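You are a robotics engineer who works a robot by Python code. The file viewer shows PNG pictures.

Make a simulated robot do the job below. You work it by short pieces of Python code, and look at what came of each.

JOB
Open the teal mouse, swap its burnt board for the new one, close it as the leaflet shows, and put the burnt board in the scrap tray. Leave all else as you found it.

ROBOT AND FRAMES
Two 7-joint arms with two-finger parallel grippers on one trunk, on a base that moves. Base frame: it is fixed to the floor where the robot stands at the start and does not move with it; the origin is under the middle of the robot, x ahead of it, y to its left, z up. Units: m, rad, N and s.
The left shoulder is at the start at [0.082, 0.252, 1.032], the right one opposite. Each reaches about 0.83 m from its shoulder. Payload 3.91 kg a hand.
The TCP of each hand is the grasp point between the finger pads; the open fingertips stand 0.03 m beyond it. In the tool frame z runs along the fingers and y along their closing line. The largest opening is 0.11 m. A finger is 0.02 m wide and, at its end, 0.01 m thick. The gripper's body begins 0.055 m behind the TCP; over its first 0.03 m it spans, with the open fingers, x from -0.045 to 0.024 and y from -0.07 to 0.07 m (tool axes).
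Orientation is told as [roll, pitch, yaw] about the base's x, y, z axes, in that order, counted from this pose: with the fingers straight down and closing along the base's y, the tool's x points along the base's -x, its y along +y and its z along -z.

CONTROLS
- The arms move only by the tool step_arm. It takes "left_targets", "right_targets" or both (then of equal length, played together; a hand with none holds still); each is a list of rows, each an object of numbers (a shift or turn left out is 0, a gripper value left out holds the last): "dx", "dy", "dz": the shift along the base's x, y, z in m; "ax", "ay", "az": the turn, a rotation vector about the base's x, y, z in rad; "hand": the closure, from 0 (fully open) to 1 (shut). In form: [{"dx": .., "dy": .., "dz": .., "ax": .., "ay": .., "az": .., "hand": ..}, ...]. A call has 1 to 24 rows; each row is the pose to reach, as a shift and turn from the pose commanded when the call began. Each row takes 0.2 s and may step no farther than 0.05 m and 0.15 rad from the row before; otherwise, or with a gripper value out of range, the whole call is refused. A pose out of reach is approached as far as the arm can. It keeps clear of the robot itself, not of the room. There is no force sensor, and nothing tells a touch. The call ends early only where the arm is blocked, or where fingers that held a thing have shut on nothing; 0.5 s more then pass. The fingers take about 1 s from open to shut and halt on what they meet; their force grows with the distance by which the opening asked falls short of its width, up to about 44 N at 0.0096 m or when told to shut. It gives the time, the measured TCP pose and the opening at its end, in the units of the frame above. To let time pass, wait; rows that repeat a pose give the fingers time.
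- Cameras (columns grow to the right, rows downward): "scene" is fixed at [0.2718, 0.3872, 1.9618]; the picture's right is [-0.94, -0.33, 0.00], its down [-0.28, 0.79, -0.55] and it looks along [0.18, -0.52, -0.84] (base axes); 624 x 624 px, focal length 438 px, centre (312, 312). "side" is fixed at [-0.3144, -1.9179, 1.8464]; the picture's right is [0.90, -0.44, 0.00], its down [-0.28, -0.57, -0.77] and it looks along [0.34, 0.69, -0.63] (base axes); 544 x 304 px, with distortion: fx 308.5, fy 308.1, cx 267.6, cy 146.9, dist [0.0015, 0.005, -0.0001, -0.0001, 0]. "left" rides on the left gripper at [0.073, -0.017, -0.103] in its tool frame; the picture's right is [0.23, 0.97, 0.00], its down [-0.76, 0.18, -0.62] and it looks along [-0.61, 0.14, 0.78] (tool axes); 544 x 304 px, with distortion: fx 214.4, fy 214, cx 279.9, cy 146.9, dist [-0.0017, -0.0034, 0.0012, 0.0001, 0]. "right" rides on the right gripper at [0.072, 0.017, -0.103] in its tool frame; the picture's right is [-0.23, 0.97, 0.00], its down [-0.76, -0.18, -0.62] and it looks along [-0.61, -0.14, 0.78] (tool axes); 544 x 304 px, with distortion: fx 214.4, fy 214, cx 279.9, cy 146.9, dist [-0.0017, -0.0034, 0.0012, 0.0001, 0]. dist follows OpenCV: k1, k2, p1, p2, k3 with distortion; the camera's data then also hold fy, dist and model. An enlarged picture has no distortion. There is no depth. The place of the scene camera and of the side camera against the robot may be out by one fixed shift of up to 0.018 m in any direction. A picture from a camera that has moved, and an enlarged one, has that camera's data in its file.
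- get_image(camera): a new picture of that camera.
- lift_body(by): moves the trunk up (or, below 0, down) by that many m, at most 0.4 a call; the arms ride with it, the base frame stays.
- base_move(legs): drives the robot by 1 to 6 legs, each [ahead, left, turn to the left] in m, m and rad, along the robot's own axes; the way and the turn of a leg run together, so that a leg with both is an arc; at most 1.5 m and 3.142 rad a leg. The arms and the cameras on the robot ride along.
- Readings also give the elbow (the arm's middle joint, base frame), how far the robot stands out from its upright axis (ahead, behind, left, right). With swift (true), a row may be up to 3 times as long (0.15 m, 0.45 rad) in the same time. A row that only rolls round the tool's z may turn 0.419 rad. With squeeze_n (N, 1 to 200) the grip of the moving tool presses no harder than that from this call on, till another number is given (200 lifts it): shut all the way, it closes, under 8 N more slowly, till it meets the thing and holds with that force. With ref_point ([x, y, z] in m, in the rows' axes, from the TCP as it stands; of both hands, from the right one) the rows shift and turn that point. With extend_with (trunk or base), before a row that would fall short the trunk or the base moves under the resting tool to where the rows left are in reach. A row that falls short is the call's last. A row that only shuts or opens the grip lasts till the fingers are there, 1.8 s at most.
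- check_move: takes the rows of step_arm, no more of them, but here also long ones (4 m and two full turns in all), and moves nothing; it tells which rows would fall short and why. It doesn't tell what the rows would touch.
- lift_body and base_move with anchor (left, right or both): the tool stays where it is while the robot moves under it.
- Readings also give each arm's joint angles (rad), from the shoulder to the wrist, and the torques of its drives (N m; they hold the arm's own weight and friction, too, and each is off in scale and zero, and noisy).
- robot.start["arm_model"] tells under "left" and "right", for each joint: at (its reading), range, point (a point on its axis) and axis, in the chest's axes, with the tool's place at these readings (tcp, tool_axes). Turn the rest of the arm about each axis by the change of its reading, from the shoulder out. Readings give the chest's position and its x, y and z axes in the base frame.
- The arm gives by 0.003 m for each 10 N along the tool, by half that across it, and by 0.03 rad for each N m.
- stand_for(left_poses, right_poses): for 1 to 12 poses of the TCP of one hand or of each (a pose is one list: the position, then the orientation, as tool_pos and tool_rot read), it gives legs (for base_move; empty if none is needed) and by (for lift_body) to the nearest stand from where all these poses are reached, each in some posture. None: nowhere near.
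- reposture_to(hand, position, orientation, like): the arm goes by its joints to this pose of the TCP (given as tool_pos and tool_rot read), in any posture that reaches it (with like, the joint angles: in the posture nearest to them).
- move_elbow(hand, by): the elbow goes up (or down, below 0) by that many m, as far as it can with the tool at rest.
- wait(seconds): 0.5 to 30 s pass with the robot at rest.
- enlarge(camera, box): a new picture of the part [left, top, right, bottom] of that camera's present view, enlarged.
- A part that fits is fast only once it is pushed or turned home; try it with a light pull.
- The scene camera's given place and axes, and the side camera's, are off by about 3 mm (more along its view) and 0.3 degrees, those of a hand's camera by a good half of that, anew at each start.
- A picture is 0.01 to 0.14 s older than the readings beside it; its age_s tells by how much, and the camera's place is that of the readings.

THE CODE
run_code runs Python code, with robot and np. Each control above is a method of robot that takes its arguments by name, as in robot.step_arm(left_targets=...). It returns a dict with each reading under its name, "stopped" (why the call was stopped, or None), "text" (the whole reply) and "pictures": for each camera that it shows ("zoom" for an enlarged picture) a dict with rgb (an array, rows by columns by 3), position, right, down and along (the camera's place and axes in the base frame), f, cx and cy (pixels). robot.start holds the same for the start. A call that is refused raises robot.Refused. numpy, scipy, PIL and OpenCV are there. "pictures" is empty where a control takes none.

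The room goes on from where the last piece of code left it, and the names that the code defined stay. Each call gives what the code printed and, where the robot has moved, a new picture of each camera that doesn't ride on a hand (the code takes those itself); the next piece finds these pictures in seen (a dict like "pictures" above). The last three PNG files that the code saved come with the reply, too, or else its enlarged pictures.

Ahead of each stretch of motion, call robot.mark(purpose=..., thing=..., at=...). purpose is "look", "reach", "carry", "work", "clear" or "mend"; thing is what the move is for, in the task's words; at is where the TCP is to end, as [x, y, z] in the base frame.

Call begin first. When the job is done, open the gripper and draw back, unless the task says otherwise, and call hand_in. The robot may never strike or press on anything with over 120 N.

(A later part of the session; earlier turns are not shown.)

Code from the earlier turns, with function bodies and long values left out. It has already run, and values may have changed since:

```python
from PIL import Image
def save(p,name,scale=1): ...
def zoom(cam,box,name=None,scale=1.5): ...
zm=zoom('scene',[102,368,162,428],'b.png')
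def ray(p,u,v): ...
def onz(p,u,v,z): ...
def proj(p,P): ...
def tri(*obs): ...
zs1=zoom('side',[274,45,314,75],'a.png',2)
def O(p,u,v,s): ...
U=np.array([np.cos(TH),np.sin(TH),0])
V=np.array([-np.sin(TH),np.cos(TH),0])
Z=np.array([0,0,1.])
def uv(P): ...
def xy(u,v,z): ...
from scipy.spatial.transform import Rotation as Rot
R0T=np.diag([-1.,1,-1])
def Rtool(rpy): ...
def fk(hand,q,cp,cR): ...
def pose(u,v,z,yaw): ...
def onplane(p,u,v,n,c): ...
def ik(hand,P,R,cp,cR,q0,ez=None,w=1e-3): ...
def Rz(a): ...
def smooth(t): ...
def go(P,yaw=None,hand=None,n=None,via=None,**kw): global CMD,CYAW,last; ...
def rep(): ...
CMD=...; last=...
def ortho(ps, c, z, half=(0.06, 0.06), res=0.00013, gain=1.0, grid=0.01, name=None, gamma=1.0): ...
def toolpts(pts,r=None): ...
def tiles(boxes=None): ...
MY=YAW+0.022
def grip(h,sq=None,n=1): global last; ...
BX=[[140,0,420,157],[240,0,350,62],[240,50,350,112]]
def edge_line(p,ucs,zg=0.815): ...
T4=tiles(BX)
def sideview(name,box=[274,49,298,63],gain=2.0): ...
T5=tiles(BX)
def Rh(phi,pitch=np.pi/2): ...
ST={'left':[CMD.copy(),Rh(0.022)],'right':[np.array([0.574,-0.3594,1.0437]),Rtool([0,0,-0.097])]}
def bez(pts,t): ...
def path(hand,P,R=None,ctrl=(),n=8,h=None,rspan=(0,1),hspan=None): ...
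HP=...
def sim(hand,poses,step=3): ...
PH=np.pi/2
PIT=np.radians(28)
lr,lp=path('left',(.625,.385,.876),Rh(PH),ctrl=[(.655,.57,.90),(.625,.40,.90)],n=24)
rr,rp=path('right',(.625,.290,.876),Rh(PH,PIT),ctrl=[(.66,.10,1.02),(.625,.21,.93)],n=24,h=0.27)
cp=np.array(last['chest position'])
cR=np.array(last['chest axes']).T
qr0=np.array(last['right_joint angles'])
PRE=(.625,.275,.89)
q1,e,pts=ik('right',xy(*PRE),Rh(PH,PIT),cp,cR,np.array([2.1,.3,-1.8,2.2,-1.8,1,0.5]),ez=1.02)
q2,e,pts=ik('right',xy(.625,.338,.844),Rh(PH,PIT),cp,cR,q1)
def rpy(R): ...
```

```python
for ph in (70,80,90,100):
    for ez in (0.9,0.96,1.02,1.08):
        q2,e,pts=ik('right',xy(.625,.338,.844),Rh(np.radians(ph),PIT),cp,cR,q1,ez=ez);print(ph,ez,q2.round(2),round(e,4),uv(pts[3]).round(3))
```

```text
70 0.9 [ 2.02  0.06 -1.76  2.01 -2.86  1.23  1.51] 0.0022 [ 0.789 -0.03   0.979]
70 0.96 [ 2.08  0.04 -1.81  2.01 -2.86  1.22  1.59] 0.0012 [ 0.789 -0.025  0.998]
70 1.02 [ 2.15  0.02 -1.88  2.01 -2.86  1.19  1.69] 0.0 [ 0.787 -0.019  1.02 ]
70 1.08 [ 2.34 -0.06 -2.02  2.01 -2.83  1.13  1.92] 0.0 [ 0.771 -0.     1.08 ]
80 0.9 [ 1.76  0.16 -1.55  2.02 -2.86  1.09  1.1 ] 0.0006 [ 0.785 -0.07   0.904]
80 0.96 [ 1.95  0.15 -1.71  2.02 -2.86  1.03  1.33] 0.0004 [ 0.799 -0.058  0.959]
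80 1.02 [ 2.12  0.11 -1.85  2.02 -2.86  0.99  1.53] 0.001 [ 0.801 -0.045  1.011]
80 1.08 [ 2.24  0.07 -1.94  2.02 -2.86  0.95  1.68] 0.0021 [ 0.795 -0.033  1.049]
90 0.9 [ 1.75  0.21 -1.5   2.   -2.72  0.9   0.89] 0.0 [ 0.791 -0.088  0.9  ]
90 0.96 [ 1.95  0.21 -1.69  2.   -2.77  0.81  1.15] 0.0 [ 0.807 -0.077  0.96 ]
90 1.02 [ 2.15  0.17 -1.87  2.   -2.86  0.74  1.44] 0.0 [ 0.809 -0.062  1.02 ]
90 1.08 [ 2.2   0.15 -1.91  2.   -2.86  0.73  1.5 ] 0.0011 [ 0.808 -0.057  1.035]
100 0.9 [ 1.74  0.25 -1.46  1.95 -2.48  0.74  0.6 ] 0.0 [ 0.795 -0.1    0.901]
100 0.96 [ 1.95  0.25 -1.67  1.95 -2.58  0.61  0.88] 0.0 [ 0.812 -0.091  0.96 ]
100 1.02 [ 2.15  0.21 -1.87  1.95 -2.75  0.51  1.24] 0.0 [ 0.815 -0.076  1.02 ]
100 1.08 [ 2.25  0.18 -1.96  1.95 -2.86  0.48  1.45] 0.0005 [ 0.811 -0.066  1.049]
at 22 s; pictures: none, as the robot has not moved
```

```python
def rep2():
    for h in ('left','right'):
        Rm=Rtool(last[h+'_tool_rot']); e=Rot.from_matrix(Rm@ST[h][1].T).as_rotvec()
        print(h[0].upper(),'t',last['time'],'tcp',uv(last[h+'_tool_pos']),'cmd',uv(ST[h][0]),'roterr',uv(e).round(3),'gap',last[h+'_finger_gap'],'elb',uv(last[h+'_elbow']).round(3),'tq',last[h+'_joint torques'])
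def run(left=None,right=None,quiet=False,**kw):
    global last
    a={}
    if left: a['left_targets']=left[0]
    if right: a['right_targets']=right[0]
    last=robot.step_arm(**a,**kw)
    for h,pp in (('left',left),('right',right)):
        if pp:
            if last['stopped']: ST[h]=[np.array(last[h+'_tool_pos']),Rtool(last[h+'_tool_rot'])]
            else: ST[h]=[pp[1][-1][0].copy(),pp[1][-1][1].copy()]
    if last['stopped']: print('STOPPED',last['stopped'])
    if not quiet: rep2()
    assert not last['stopped']
robot.mark(purpose='carry',thing='teal mouse',at=[float(x) for x in xy(.625,.385,.865)])
run(left=path('left',(.625,.385,.8655),Rh(PH),ctrl=[(.655,.57,.90),(.625,.385,.895),(.625,.385,.885)],n=22,rspan=(0,.85)))
cp=np.array(last['chest position']); cR=np.array(last['chest axes']).T
q1,e,pts=ik('right',xy(*PRE),Rh(PH,PIT),cp,cR,q1,ez=0.98); print(q1,e)
robot.mark(purpose='reach',thing='base of the teal mouse',at=[float(x) for x in xy(.625,.338,.844)])
last=robot.reposture_to(hand='right',position=[float(x) for x in xy(*PRE)],orientation=rpy(Rh(PH,PIT)),like=[float(x) for x in q1])
ST['right']=[xy(*PRE),Rh(PH,PIT)]
print(last['text']); rep2()
def pic(cam,name=None):
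    p=robot.get_image(camera=cam)['pictures'][cam]
    if name: save(p,name,2)
    return p
Ra=pic('right','a.png'); La=pic('left','b.png')
```

```text
L t 26.8 tcp [0.6254 0.3864 0.865 ] cmd [0.625  0.385  0.8655] roterr [-0.004  0.006 -0.003] gap 0.0593 elb [0.374 0.555 1.11 ] tq [15.86, -2.12, 7.74, -1.29, 0.0, -0.12, 0.23]
R t 26.8 tcp [0.6771 0.0185 1.0437] cmd [0.677  0.0185 1.0437] roterr [0. 0. 0.] gap 0.1102 elb [ 0.832 -0.205  1.091] tq [13.66, -1.58, 5.84, -2.59, -0.03, 0.06, 0.04]
[ 2.0022  0.3706 -1.6163  2.2544 -2.6782  0.9201  1.1315] 1.3584271938713926e-06
time: 30.5
left_tool_pos: [0.7346, -0.0243, 0.865]
left_tool_rot: [-0.004, -0.004, -2.16]
left_finger_gap: 0.0593
left_joint angles: [2.515, 0.801, -1.93, 2.046, -1.393, 1.374, 2.264]
left_joint torques: [15.17, -2.57, 7.54, -1.26, -0.02, -0.1, 0.19]
left_elbow: [0.6187, 0.255, 1.1105]
right_tool_pos: [0.6729, -0.1172, 0.8927]
right_tool_rot: [0.008, 1.081, -2.147]
right_finger_gap: 0.1102
right_joint angles: [1.918, 0.37, -1.541, 2.251, -2.651, 0.956, 1.031]
right_joint torques: [14.67, -1.62, 7.89, 1.72, -0.6, -0.4, 0.03]
right_elbow: [0.6134, -0.5637, 0.9578]
trunk travel left (down, up): [-0.293, 0.221]
robot x, y, heading: [0.251, -0.1807, -0.097]
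stands out: [0.523, 0.316, 0.544, 0.406]
chest position: [0.319, -0.1875, 1.0442]
chest axes: [[0.826, -0.0807, -0.5579], [0.0972, 0.9953, 0.0], [0.5553, -0.0542, 0.8299]]
L t 30.5 tcp [0.6252 0.3864 0.865 ] cmd [0.625  0.385  0.8655] roterr [-0.004  0.004 -0.003] gap 0.0593 elb [0.374 0.555 1.11 ] tq [15.17, -2.57, 7.54, -1.26, -0.02, -0.1, 0.19]
R t 30.5 tcp [0.6253 0.2749 0.8927] cmd [0.625 0.275 0.89 ] roterr [-0.001 -0.004  0.003] gap 0.1102 elb [ 0.823 -0.13   0.958] tq [14.67, -1.62, 7.89, 1.72, -0.6, -0.4, 0.03]
at 30 s; pictures: scene, side, a.png, b.png
```

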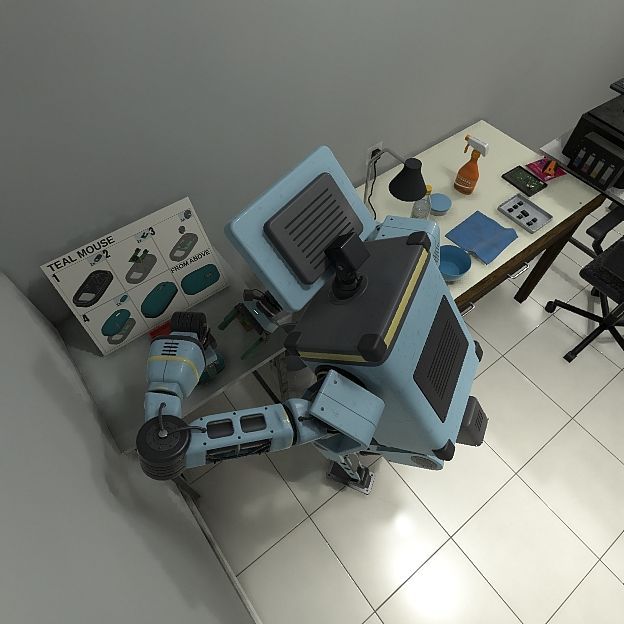

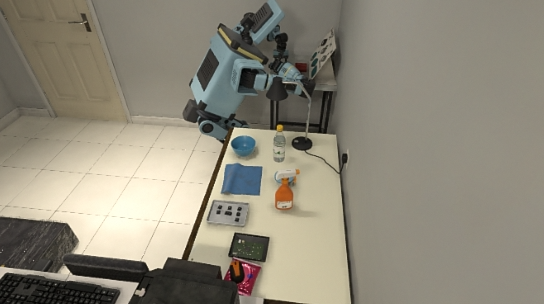

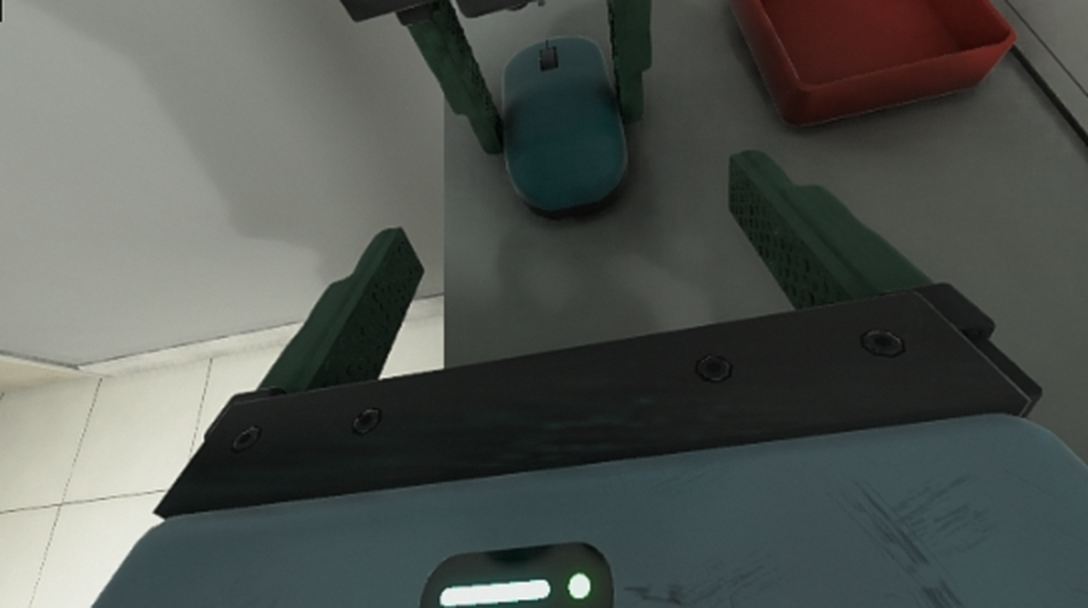

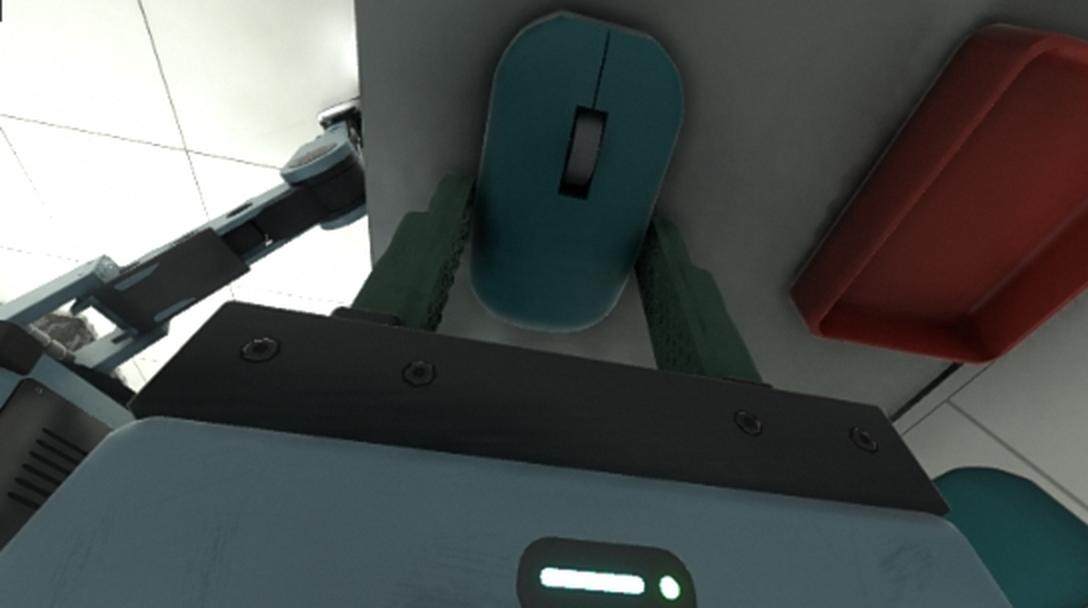

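```python
def zavg(cam,box,name=None,n=3,gain=None,scale=2,gam=0.75):
    acc=[zoom(cam,box) for i in range(n)]; p=dict(acc[0]); im=np.mean([a['rgb'].astype(float) for a in acc],0)
    if gain is None: gain=min(3.0,215/np.percentile(im,90))
    p['rgb']=np.clip(255*(im/255*gain)**gam,0,255).astype(np.uint8); p['rd']=last
    if name: save(p,name,scale)
    return p
Rb1=zavg('right',[200,10,370,120],'a.png')
Sb1=zavg('scene',[180,325,250,395],'b.png',scale=1.4)
g=0.0593/2
print(proj(Rb1,toolpts([[-.01,-g,.03],[-.01,g,.03]]))*2)
```

```text
[[368.3424 366.728 ]
 [684.5855 295.725 ]]
at 30 s; pictures: a.png, b.png
```

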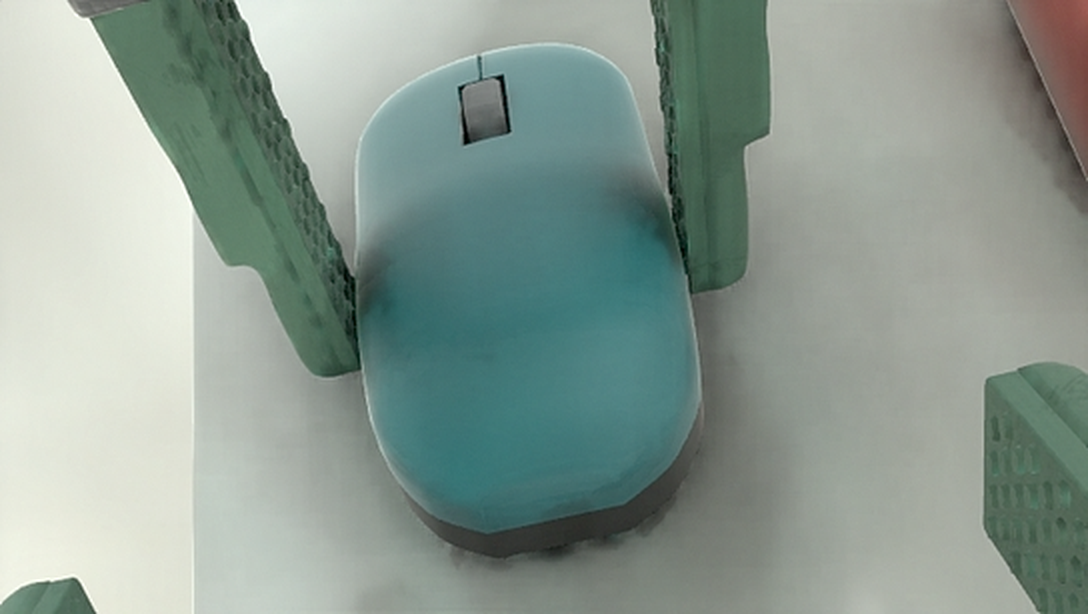

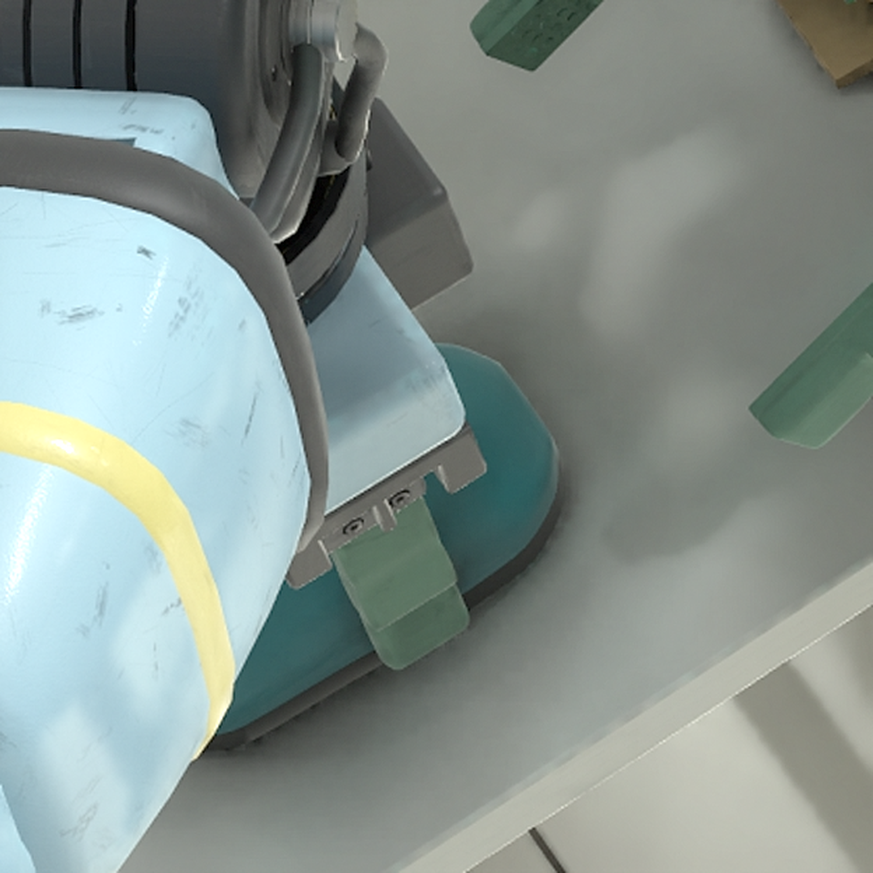

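```python
Lb1=zavg('left',[230,0,370,110],'a.png')
Rb2=zavg('right',[240,10,320,55],'b.png')
Rb3=zavg('right',[245,75,325,120],'c.png')
for z_ in (.815,.819): print(uv(onz(Rb1,499/2,557/2,z_)),uv(onz(Rb1,628/2,529/2,z_)))
for z_ in (.824,.828): print(uv(onz(Rb1,488/2,533/2,z_)),uv(onz(Rb1,622/2,505/2,z_)))
```

```text
[0.6128 0.3429 0.815 ] [0.6374 0.3432 0.815 ]
[0.6133 0.3402 0.819 ] [0.6375 0.3405 0.819 ]
[0.6126 0.3423 0.824 ] [0.6372 0.3424 0.824 ]
[0.6132 0.3395 0.828 ] [0.6373 0.3396 0.828 ]
at 30 s; pictures: a.png, b.png, c.png
```

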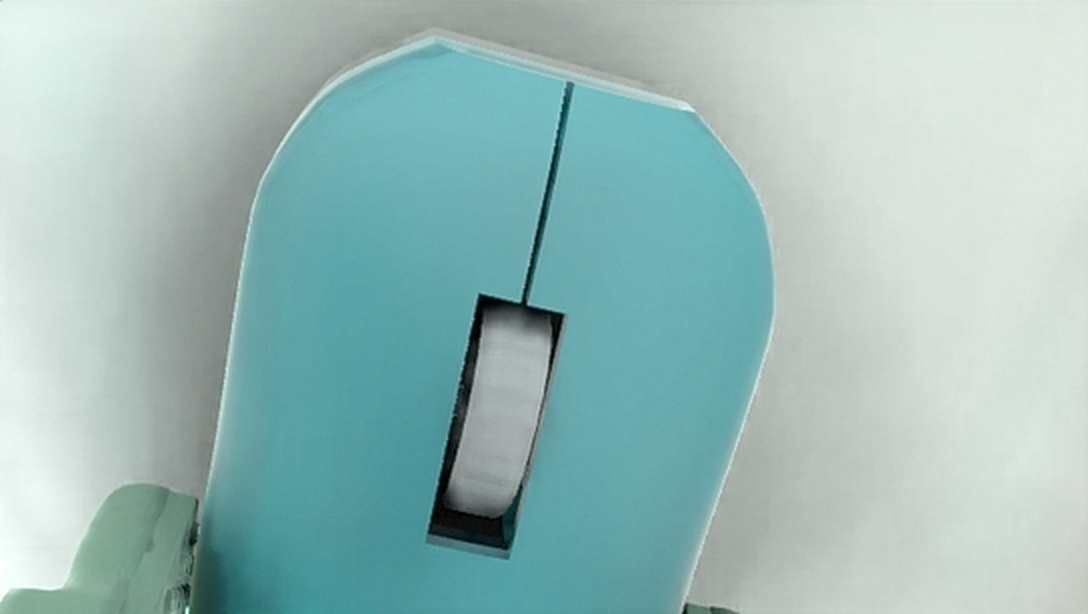

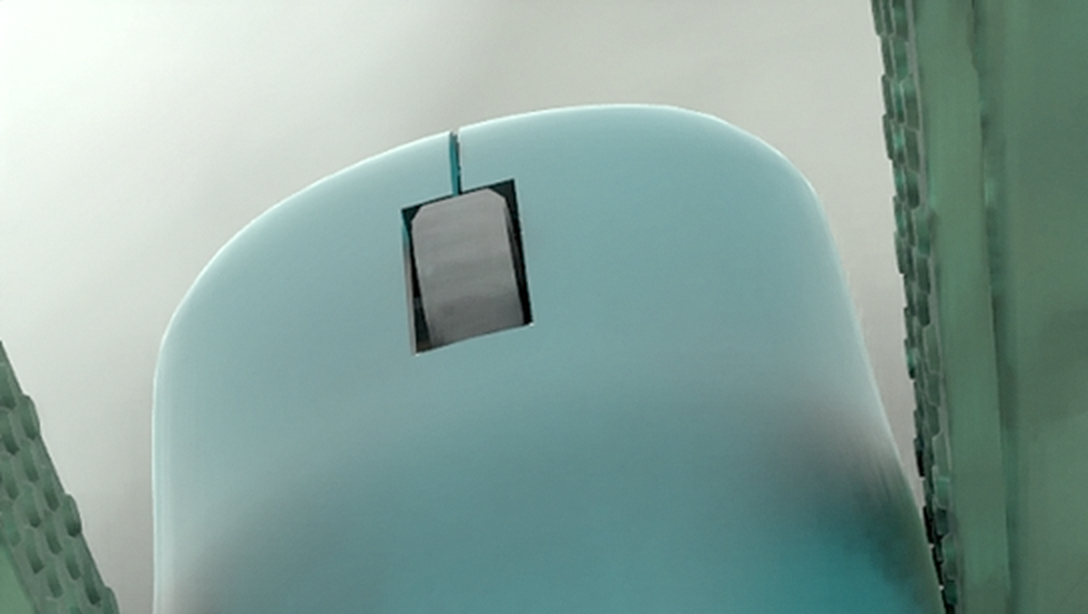

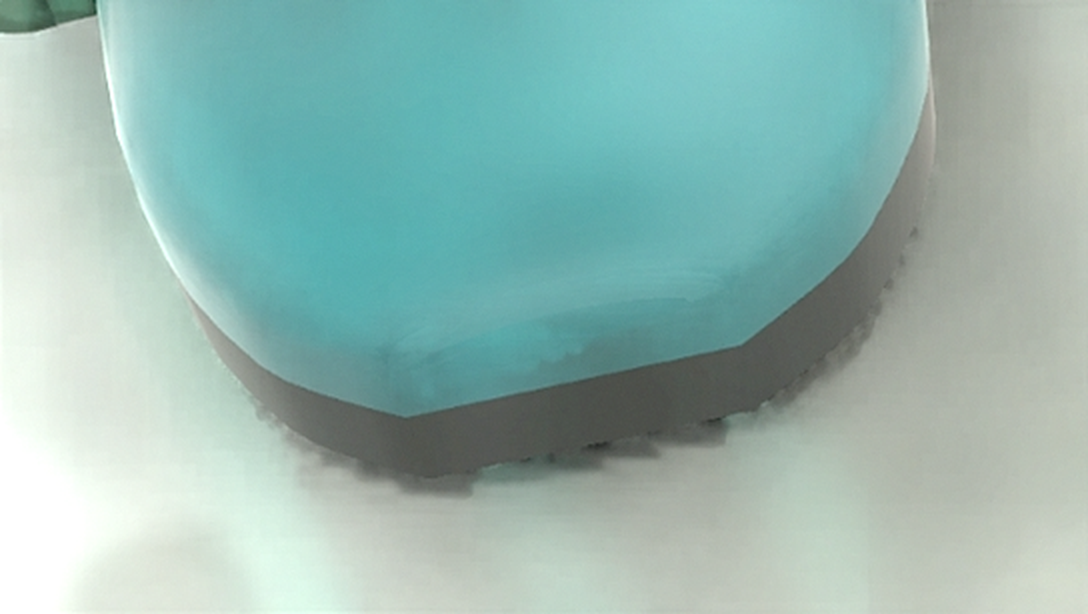

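```python
SL={}
for nm,a,b in [('fl',(478,293),(401,209)),('fr',(567,313),(515,178)),('rl',(425,542),(415,355)),('rr',(509,559),(535,324))]:
    X,e=tri(O(Lb1,*a,2),O(Rb2,*b,2)); print(nm,uv(X),round(e[0],4)); SL[nm]=X
for z_ in (.824,.828):
    print('front seam',uv(onz(Lb1,435/2,36/2,z_)),uv(onz(Lb1,688/2,101/2,z_)),'rear seam',uv(onz(Rb3,406/2,417/2,z_)),uv(onz(Rb3,742/2,346/2,z_)))
print('rear bottom',uv(onplane(Rb3,428/2,478/2,V,uv(onz(Rb3,406/2,417/2,.828))[1])))
# model from scene+side at start
for nm,a,b in [('slot rl',(379,384),(457,197)),('slot rr',(426,354),(455,207)),('slot fr',(377,268),(516,224)),('slot fl',(329,297),(518,214))]:
    print(nm,uv(tri(O(zm,*a,1.5),O(zs1,*b,2))[0]))
print('rearR seam',uv(tri(O(zm,690,662,1.5),O(zs1,283,265,2))[0]),'bottom',uv(tri(O(zm,702,683,1.5),O(zs1,282,287,2))[0]))
```

```text
fl [0.6198 0.4283 0.8472] 0.0003
fr [0.6289 0.4284 0.8472] 0.0005
rl [0.6202 0.4046 0.8531] 0.0004
rr [0.6292 0.4047 0.853 ] 0.0004
front seam [0.6112 0.4454 0.824 ] [0.6383 0.4458 0.824 ] rear seam [0.6125 0.3422 0.824 ] [0.6377 0.3424 0.824 ]
front seam [0.6111 0.4458 0.828 ] [0.6375 0.4462 0.828 ] rear seam [0.6131 0.3394 0.828 ] [0.6377 0.3395 0.828 ]
rear bottom [0.6129 0.3394 0.8198]
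slot rl [0.6762 0.5915 0.8603]
slot rr [0.6763 0.5827 0.8601]
slot fr [0.7001 0.5835 0.8542]
slot fl [0.7001 0.5924 0.8544]
rearR seam [0.6108 0.5727 0.8369] bottom [0.6108 0.5735 0.8277]
at 30 s; pictures: none, as the robot has not moved
```

```python
pts=[(558,478),(551,510),(536,537),(515,560),(490,578),(465,592),(372,653),(340,671),(300,694),(260,716),(235,730)]
for p in pts: print(uv(onz(Sb1,p[0]/1.4,p[1]/1.4,0.8375)))
ortho(Sb1,(.605,.375),.8375,half=(.03,.06),res=0.00011,name='a.png');
```

```text
[0.6088 0.3344 0.8375]
[0.6028 0.3398 0.8375]
[0.5989 0.346  0.8375]
[0.5968 0.3527 0.8375]
[0.5964 0.3595 0.8375]
[0.5968 0.3658 0.8375]
[0.5963 0.39   0.8375]
[0.5967 0.3979 0.8375]
[0.5972 0.4077 0.8375]
[0.5979 0.4175 0.8375]
[0.5983 0.4235 0.8375]
at 30 s; pictures: a.png
```

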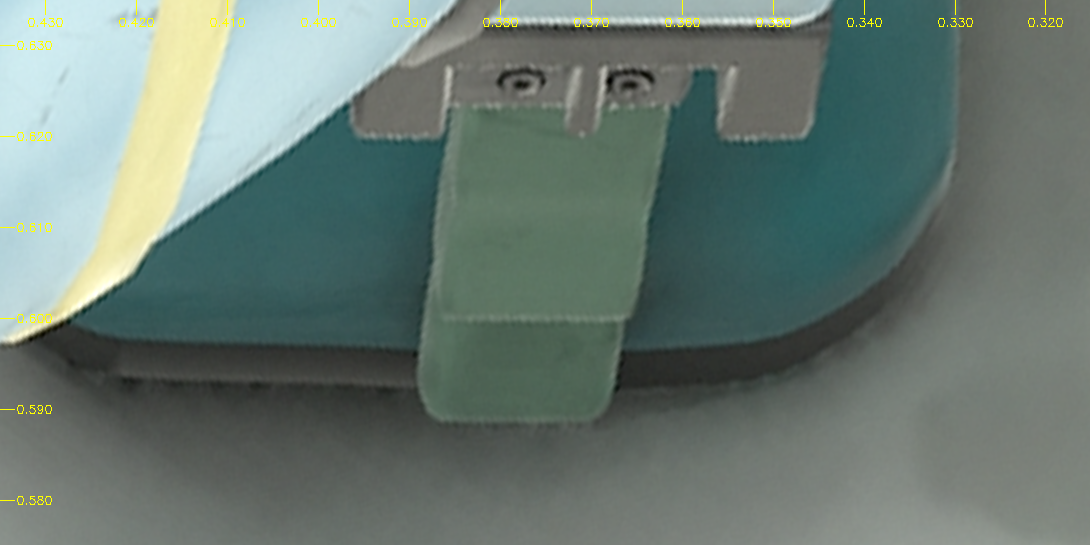

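```python
robot.mark(purpose='reach',thing='base of the teal mouse',at=[float(x) for x in xy(.6252,.3415,.8455)])
pr=path('right',(.6252,.3412,.8455),ctrl=[(.625,.30,.858),(.6252,.325,.848)],n=10,h=0.31)
print(robot.check_move(right_targets=pr[0])['text'])
run(right=pr)
print(last['right_joint angles'])
Rc=zavg('right',[160,20,400,155],'a.png')
Sc=zavg('scene',[180,325,250,395],'b.png',scale=1.4)
```

```text
every row is in reach
L t 33.0 tcp [0.6254 0.3864 0.8648] cmd [0.625  0.385  0.8655] roterr [-0.004  0.004 -0.003] gap 0.0593 elb [0.375 0.556 1.11 ] tq [15.92, -2.32, 7.63, -1.15, 0.07, 0.03, 0.18]
R t 33.0 tcp [0.6238 0.3416 0.8439] cmd [0.6252 0.3412 0.8455] roterr [-0.001 -0.002  0.007] gap 0.076 elb [ 0.802 -0.08   0.932] tq [15.65, -3.0, 8.69, 2.26, -0.6, -0.44, 0.08]
[1.854, 0.208, -1.593, 1.986, -2.726, 0.852, 1.005]
at 33 s; pictures: scene, side, a.png, b.png
```

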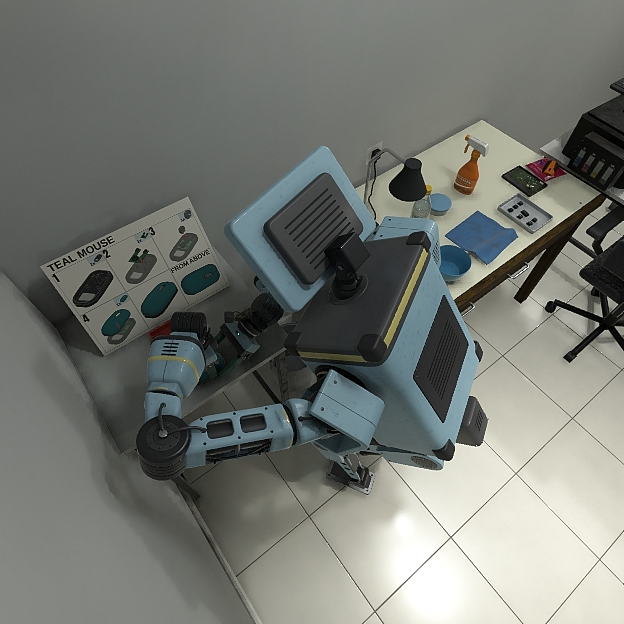

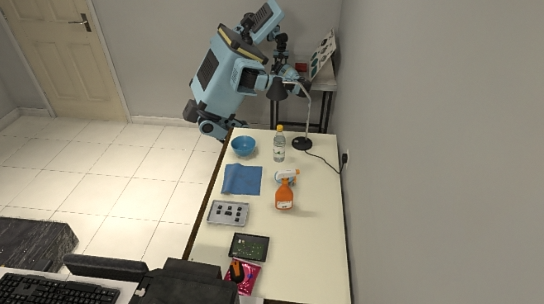

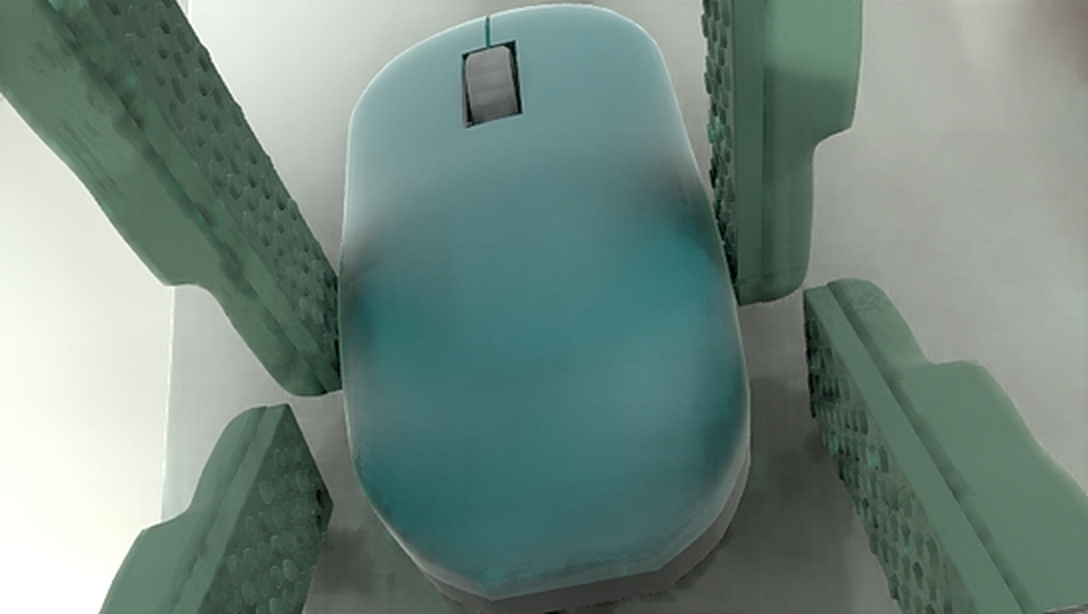

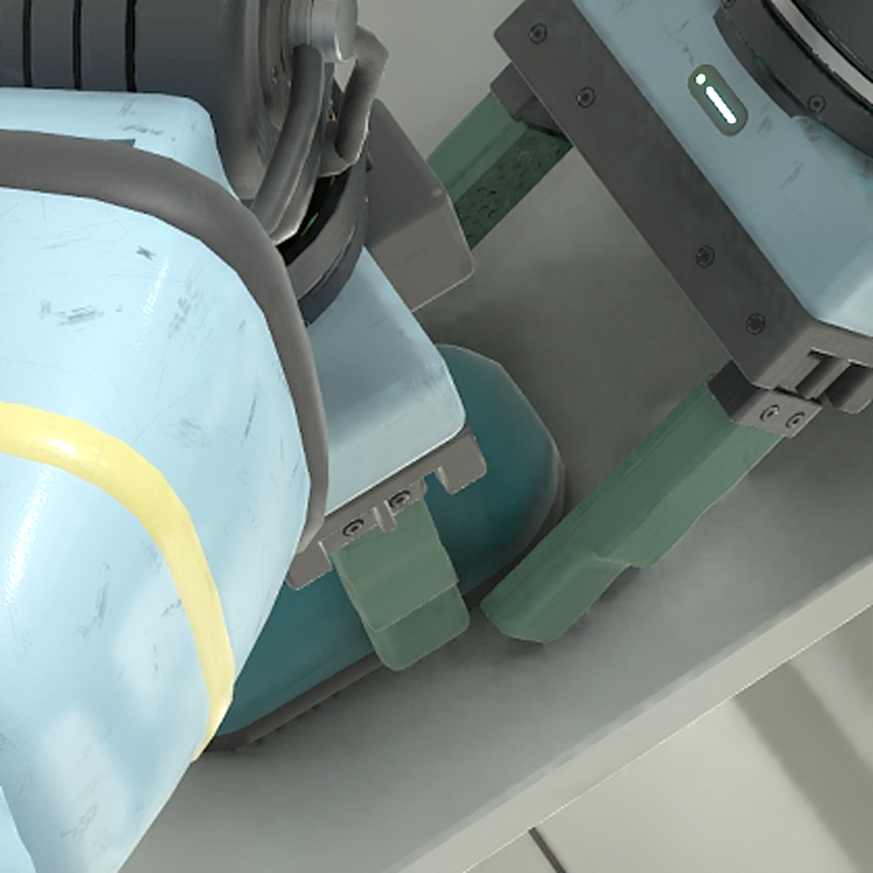

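```python
g2=zavg('right',[190,85,270,145],'a.png'); g3=zavg('right',[300,70,380,130],'b.png')
Rc2=zavg('right',[230,120,330,176],'c.png')
for nm,a,b in [('fl',(478,293),(461,55)),('fr',(567,313),(515,41)),('rl',(425,542),(467,127)),('rr',(509,559),(522,113))]:
    X,e=tri(O(Lb1,*a,2),O(Rc,*b,2)); print(nm,uv(X),round(e[0],4))
```

```text
fl [0.6201 0.4286 0.8483] 0.0007
fr [0.6291 0.4288 0.8481] 0.0009
rl [0.6207 0.4053 0.8542] 0.0011
rr [0.6294 0.4053 0.8542] 0.0008
at 33 s; pictures: a.png, b.png, c.png
```

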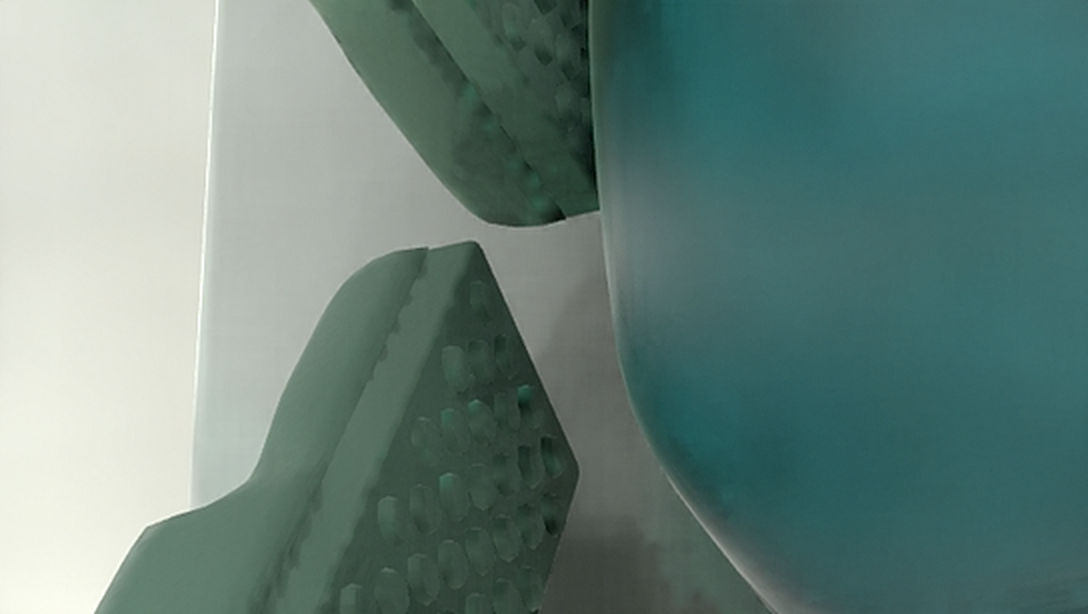

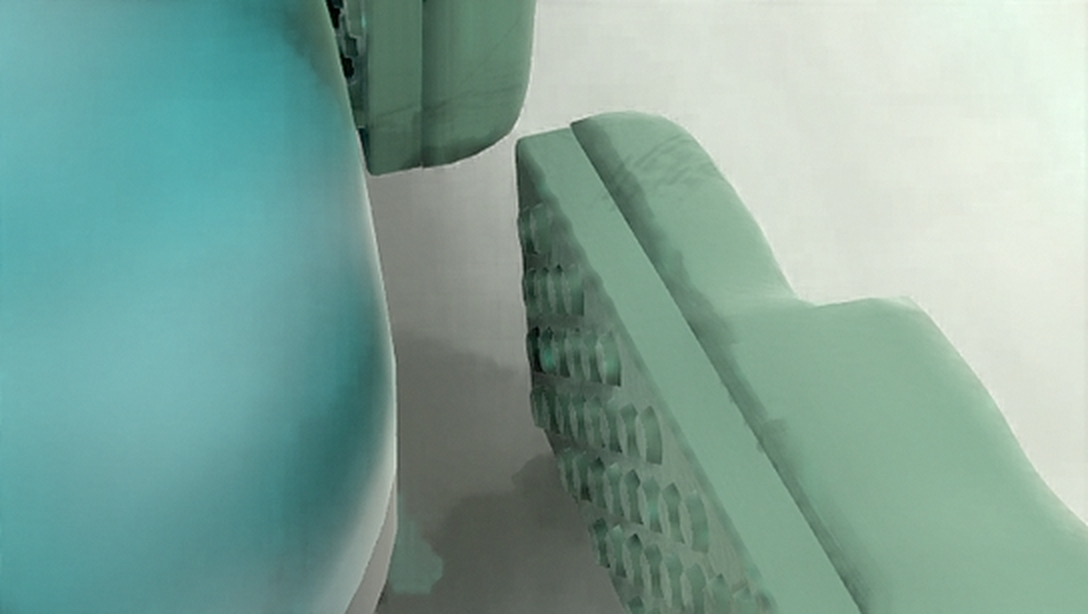

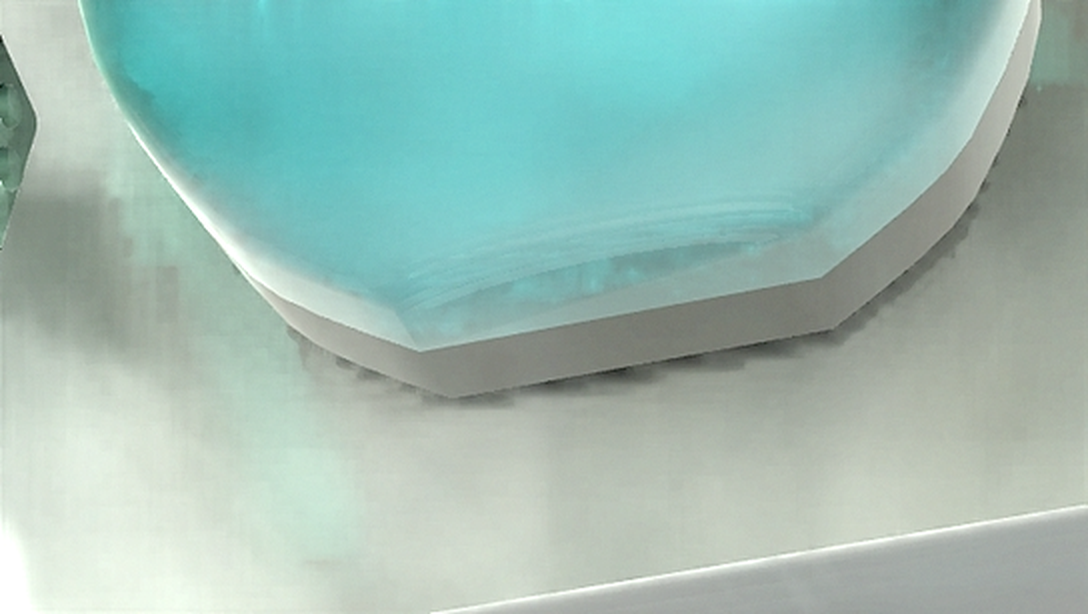

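```python
def grip(hand,h,sq=None,n=1):
    global last
    kw={} if sq is None else dict(squeeze_n=sq)
    last=robot.step_arm(**{hand+'_targets':[dict(hand=float(h))]*n},**kw)
    if last['stopped']: print('STOPPED',last['stopped'])
    rep2()
grip('right',1,20)
Rd0=zavg('right',[160,30,400,165]); Ld0=zavg('left',[230,0,370,110])
robot.mark(purpose='work',thing='shell of the teal mouse',at=[float(x) for x in xy(.625,.385,.90)])
run(left=path('left',(.625,.385,.8755),n=8,h=1),squeeze_n=40)
Rd=zavg('right',[160,30,400,165],'a.png')
Sd=zavg('scene',[180,325,250,395],'b.png',scale=1.4)
Ld=zavg('left',[230,0,370,110],'c.png')
```

```text
L t 34.5 tcp [0.6254 0.3864 0.8648] cmd [0.625  0.385  0.8655] roterr [-0.004  0.004 -0.005] gap 0.0593 elb [0.375 0.556 1.11 ] tq [15.65, -2.19, 7.92, -1.21, -0.05, -0.2, 0.36]
R t 34.5 tcp [0.6235 0.3418 0.8438] cmd [0.6252 0.3412 0.8455] roterr [-0.003 -0.003 -0.001] gap 0.0581 elb [ 0.799 -0.079  0.926] tq [17.06, -2.49, 8.43, 2.35, -0.5, -0.45, 0.09]
L t 36.4 tcp [0.6261 0.3856 0.8712] cmd [0.625  0.385  0.8755] roterr [-0.001  0.003 -0.001] gap 0.059 elb [0.374 0.555 1.113] tq [20.03, -1.89, 11.32, -1.55, 0.31, 0.13, 0.23]
R t 36.4 tcp [0.6248 0.3411 0.8503] cmd [0.6252 0.3412 0.8455] roterr [ 0.018 -0.002  0.005] gap 0.0581 elb [ 0.801 -0.08   0.93 ] tq [11.51, -1.5, 3.39, -0.03, 0.62, 0.75, 0.13]
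at 36 s; pictures: scene, side, a.png, b.png, c.png
```

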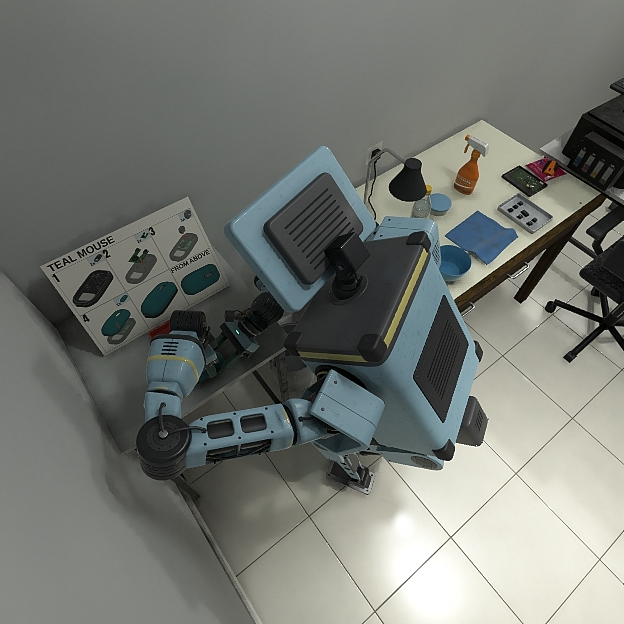

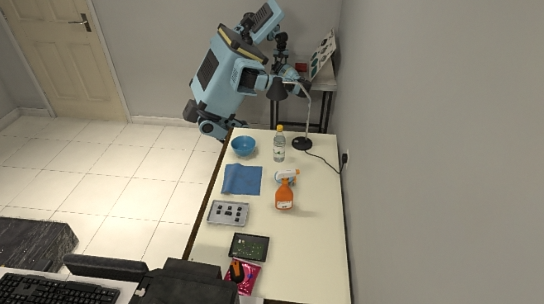

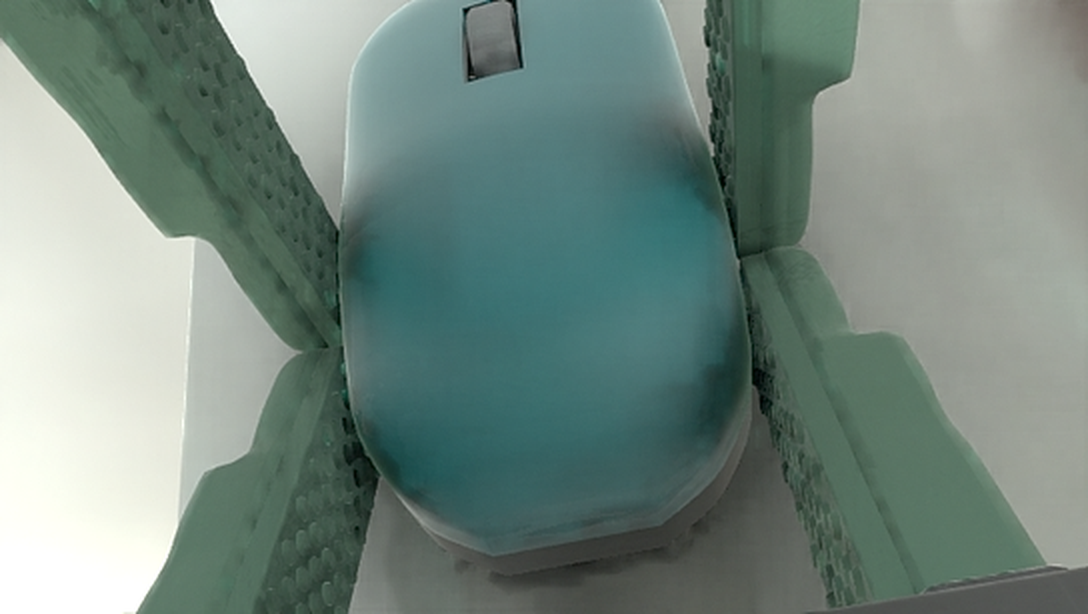

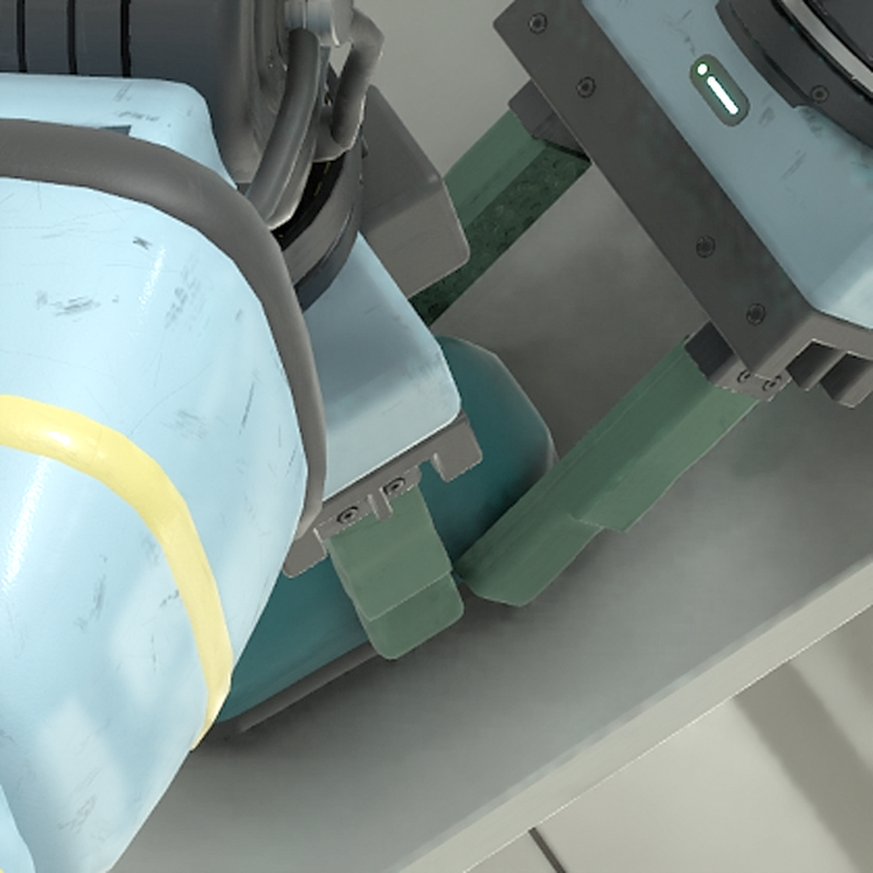

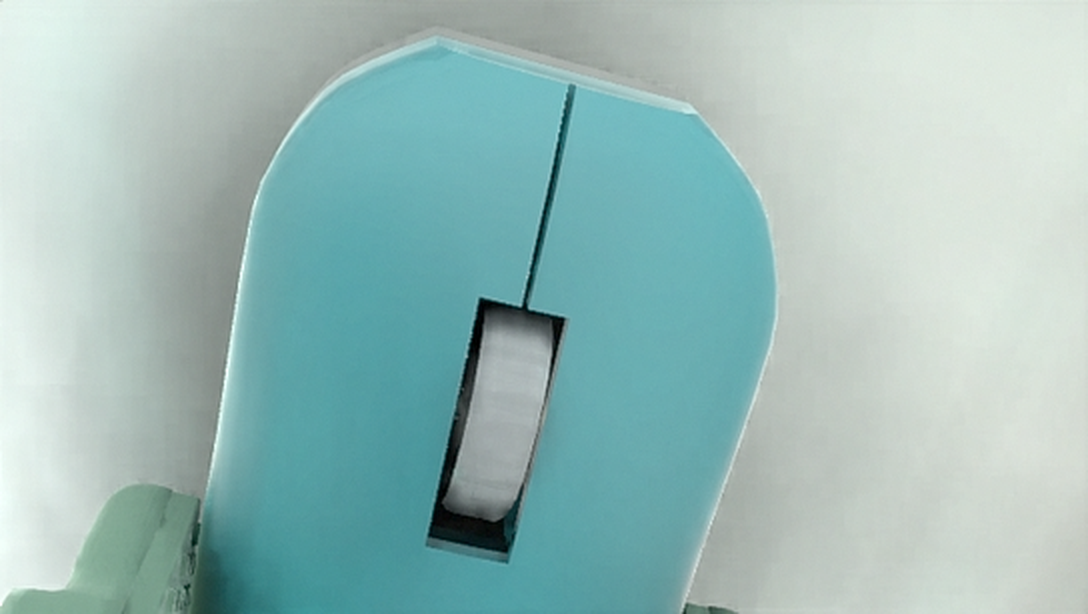

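```python
run(left=path('left',(.625,.385,.8815),n=8),right=path('right',(.6252,.3412,.8410),n=8))
Rd=zavg('right',[160,30,400,165],'a.png')
Sd=zavg('scene',[180,325,250,395],'b.png',scale=1.4)
Ld=zavg('left',[230,0,370,110],'c.png')
```

```text
L t 38.1 tcp [0.624  0.3854 0.8784] cmd [0.625  0.385  0.8815] roterr [-0.     0.003  0.001] gap 0.0592 elb [0.373 0.557 1.116] tq [19.61, -1.48, 10.96, -2.32, 0.23, 0.25, 0.2]
R t 38.1 tcp [0.6242 0.3423 0.8462] cmd [0.6252 0.3412 0.841 ] roterr [ 0.017 -0.003  0.005] gap 0.0582 elb [ 0.8   -0.084  0.926] tq [11.55, -1.04, 3.43, 0.6, 0.68, 0.76, 0.09]
at 38 s; pictures: scene, side, a.png, b.png, c.png
```

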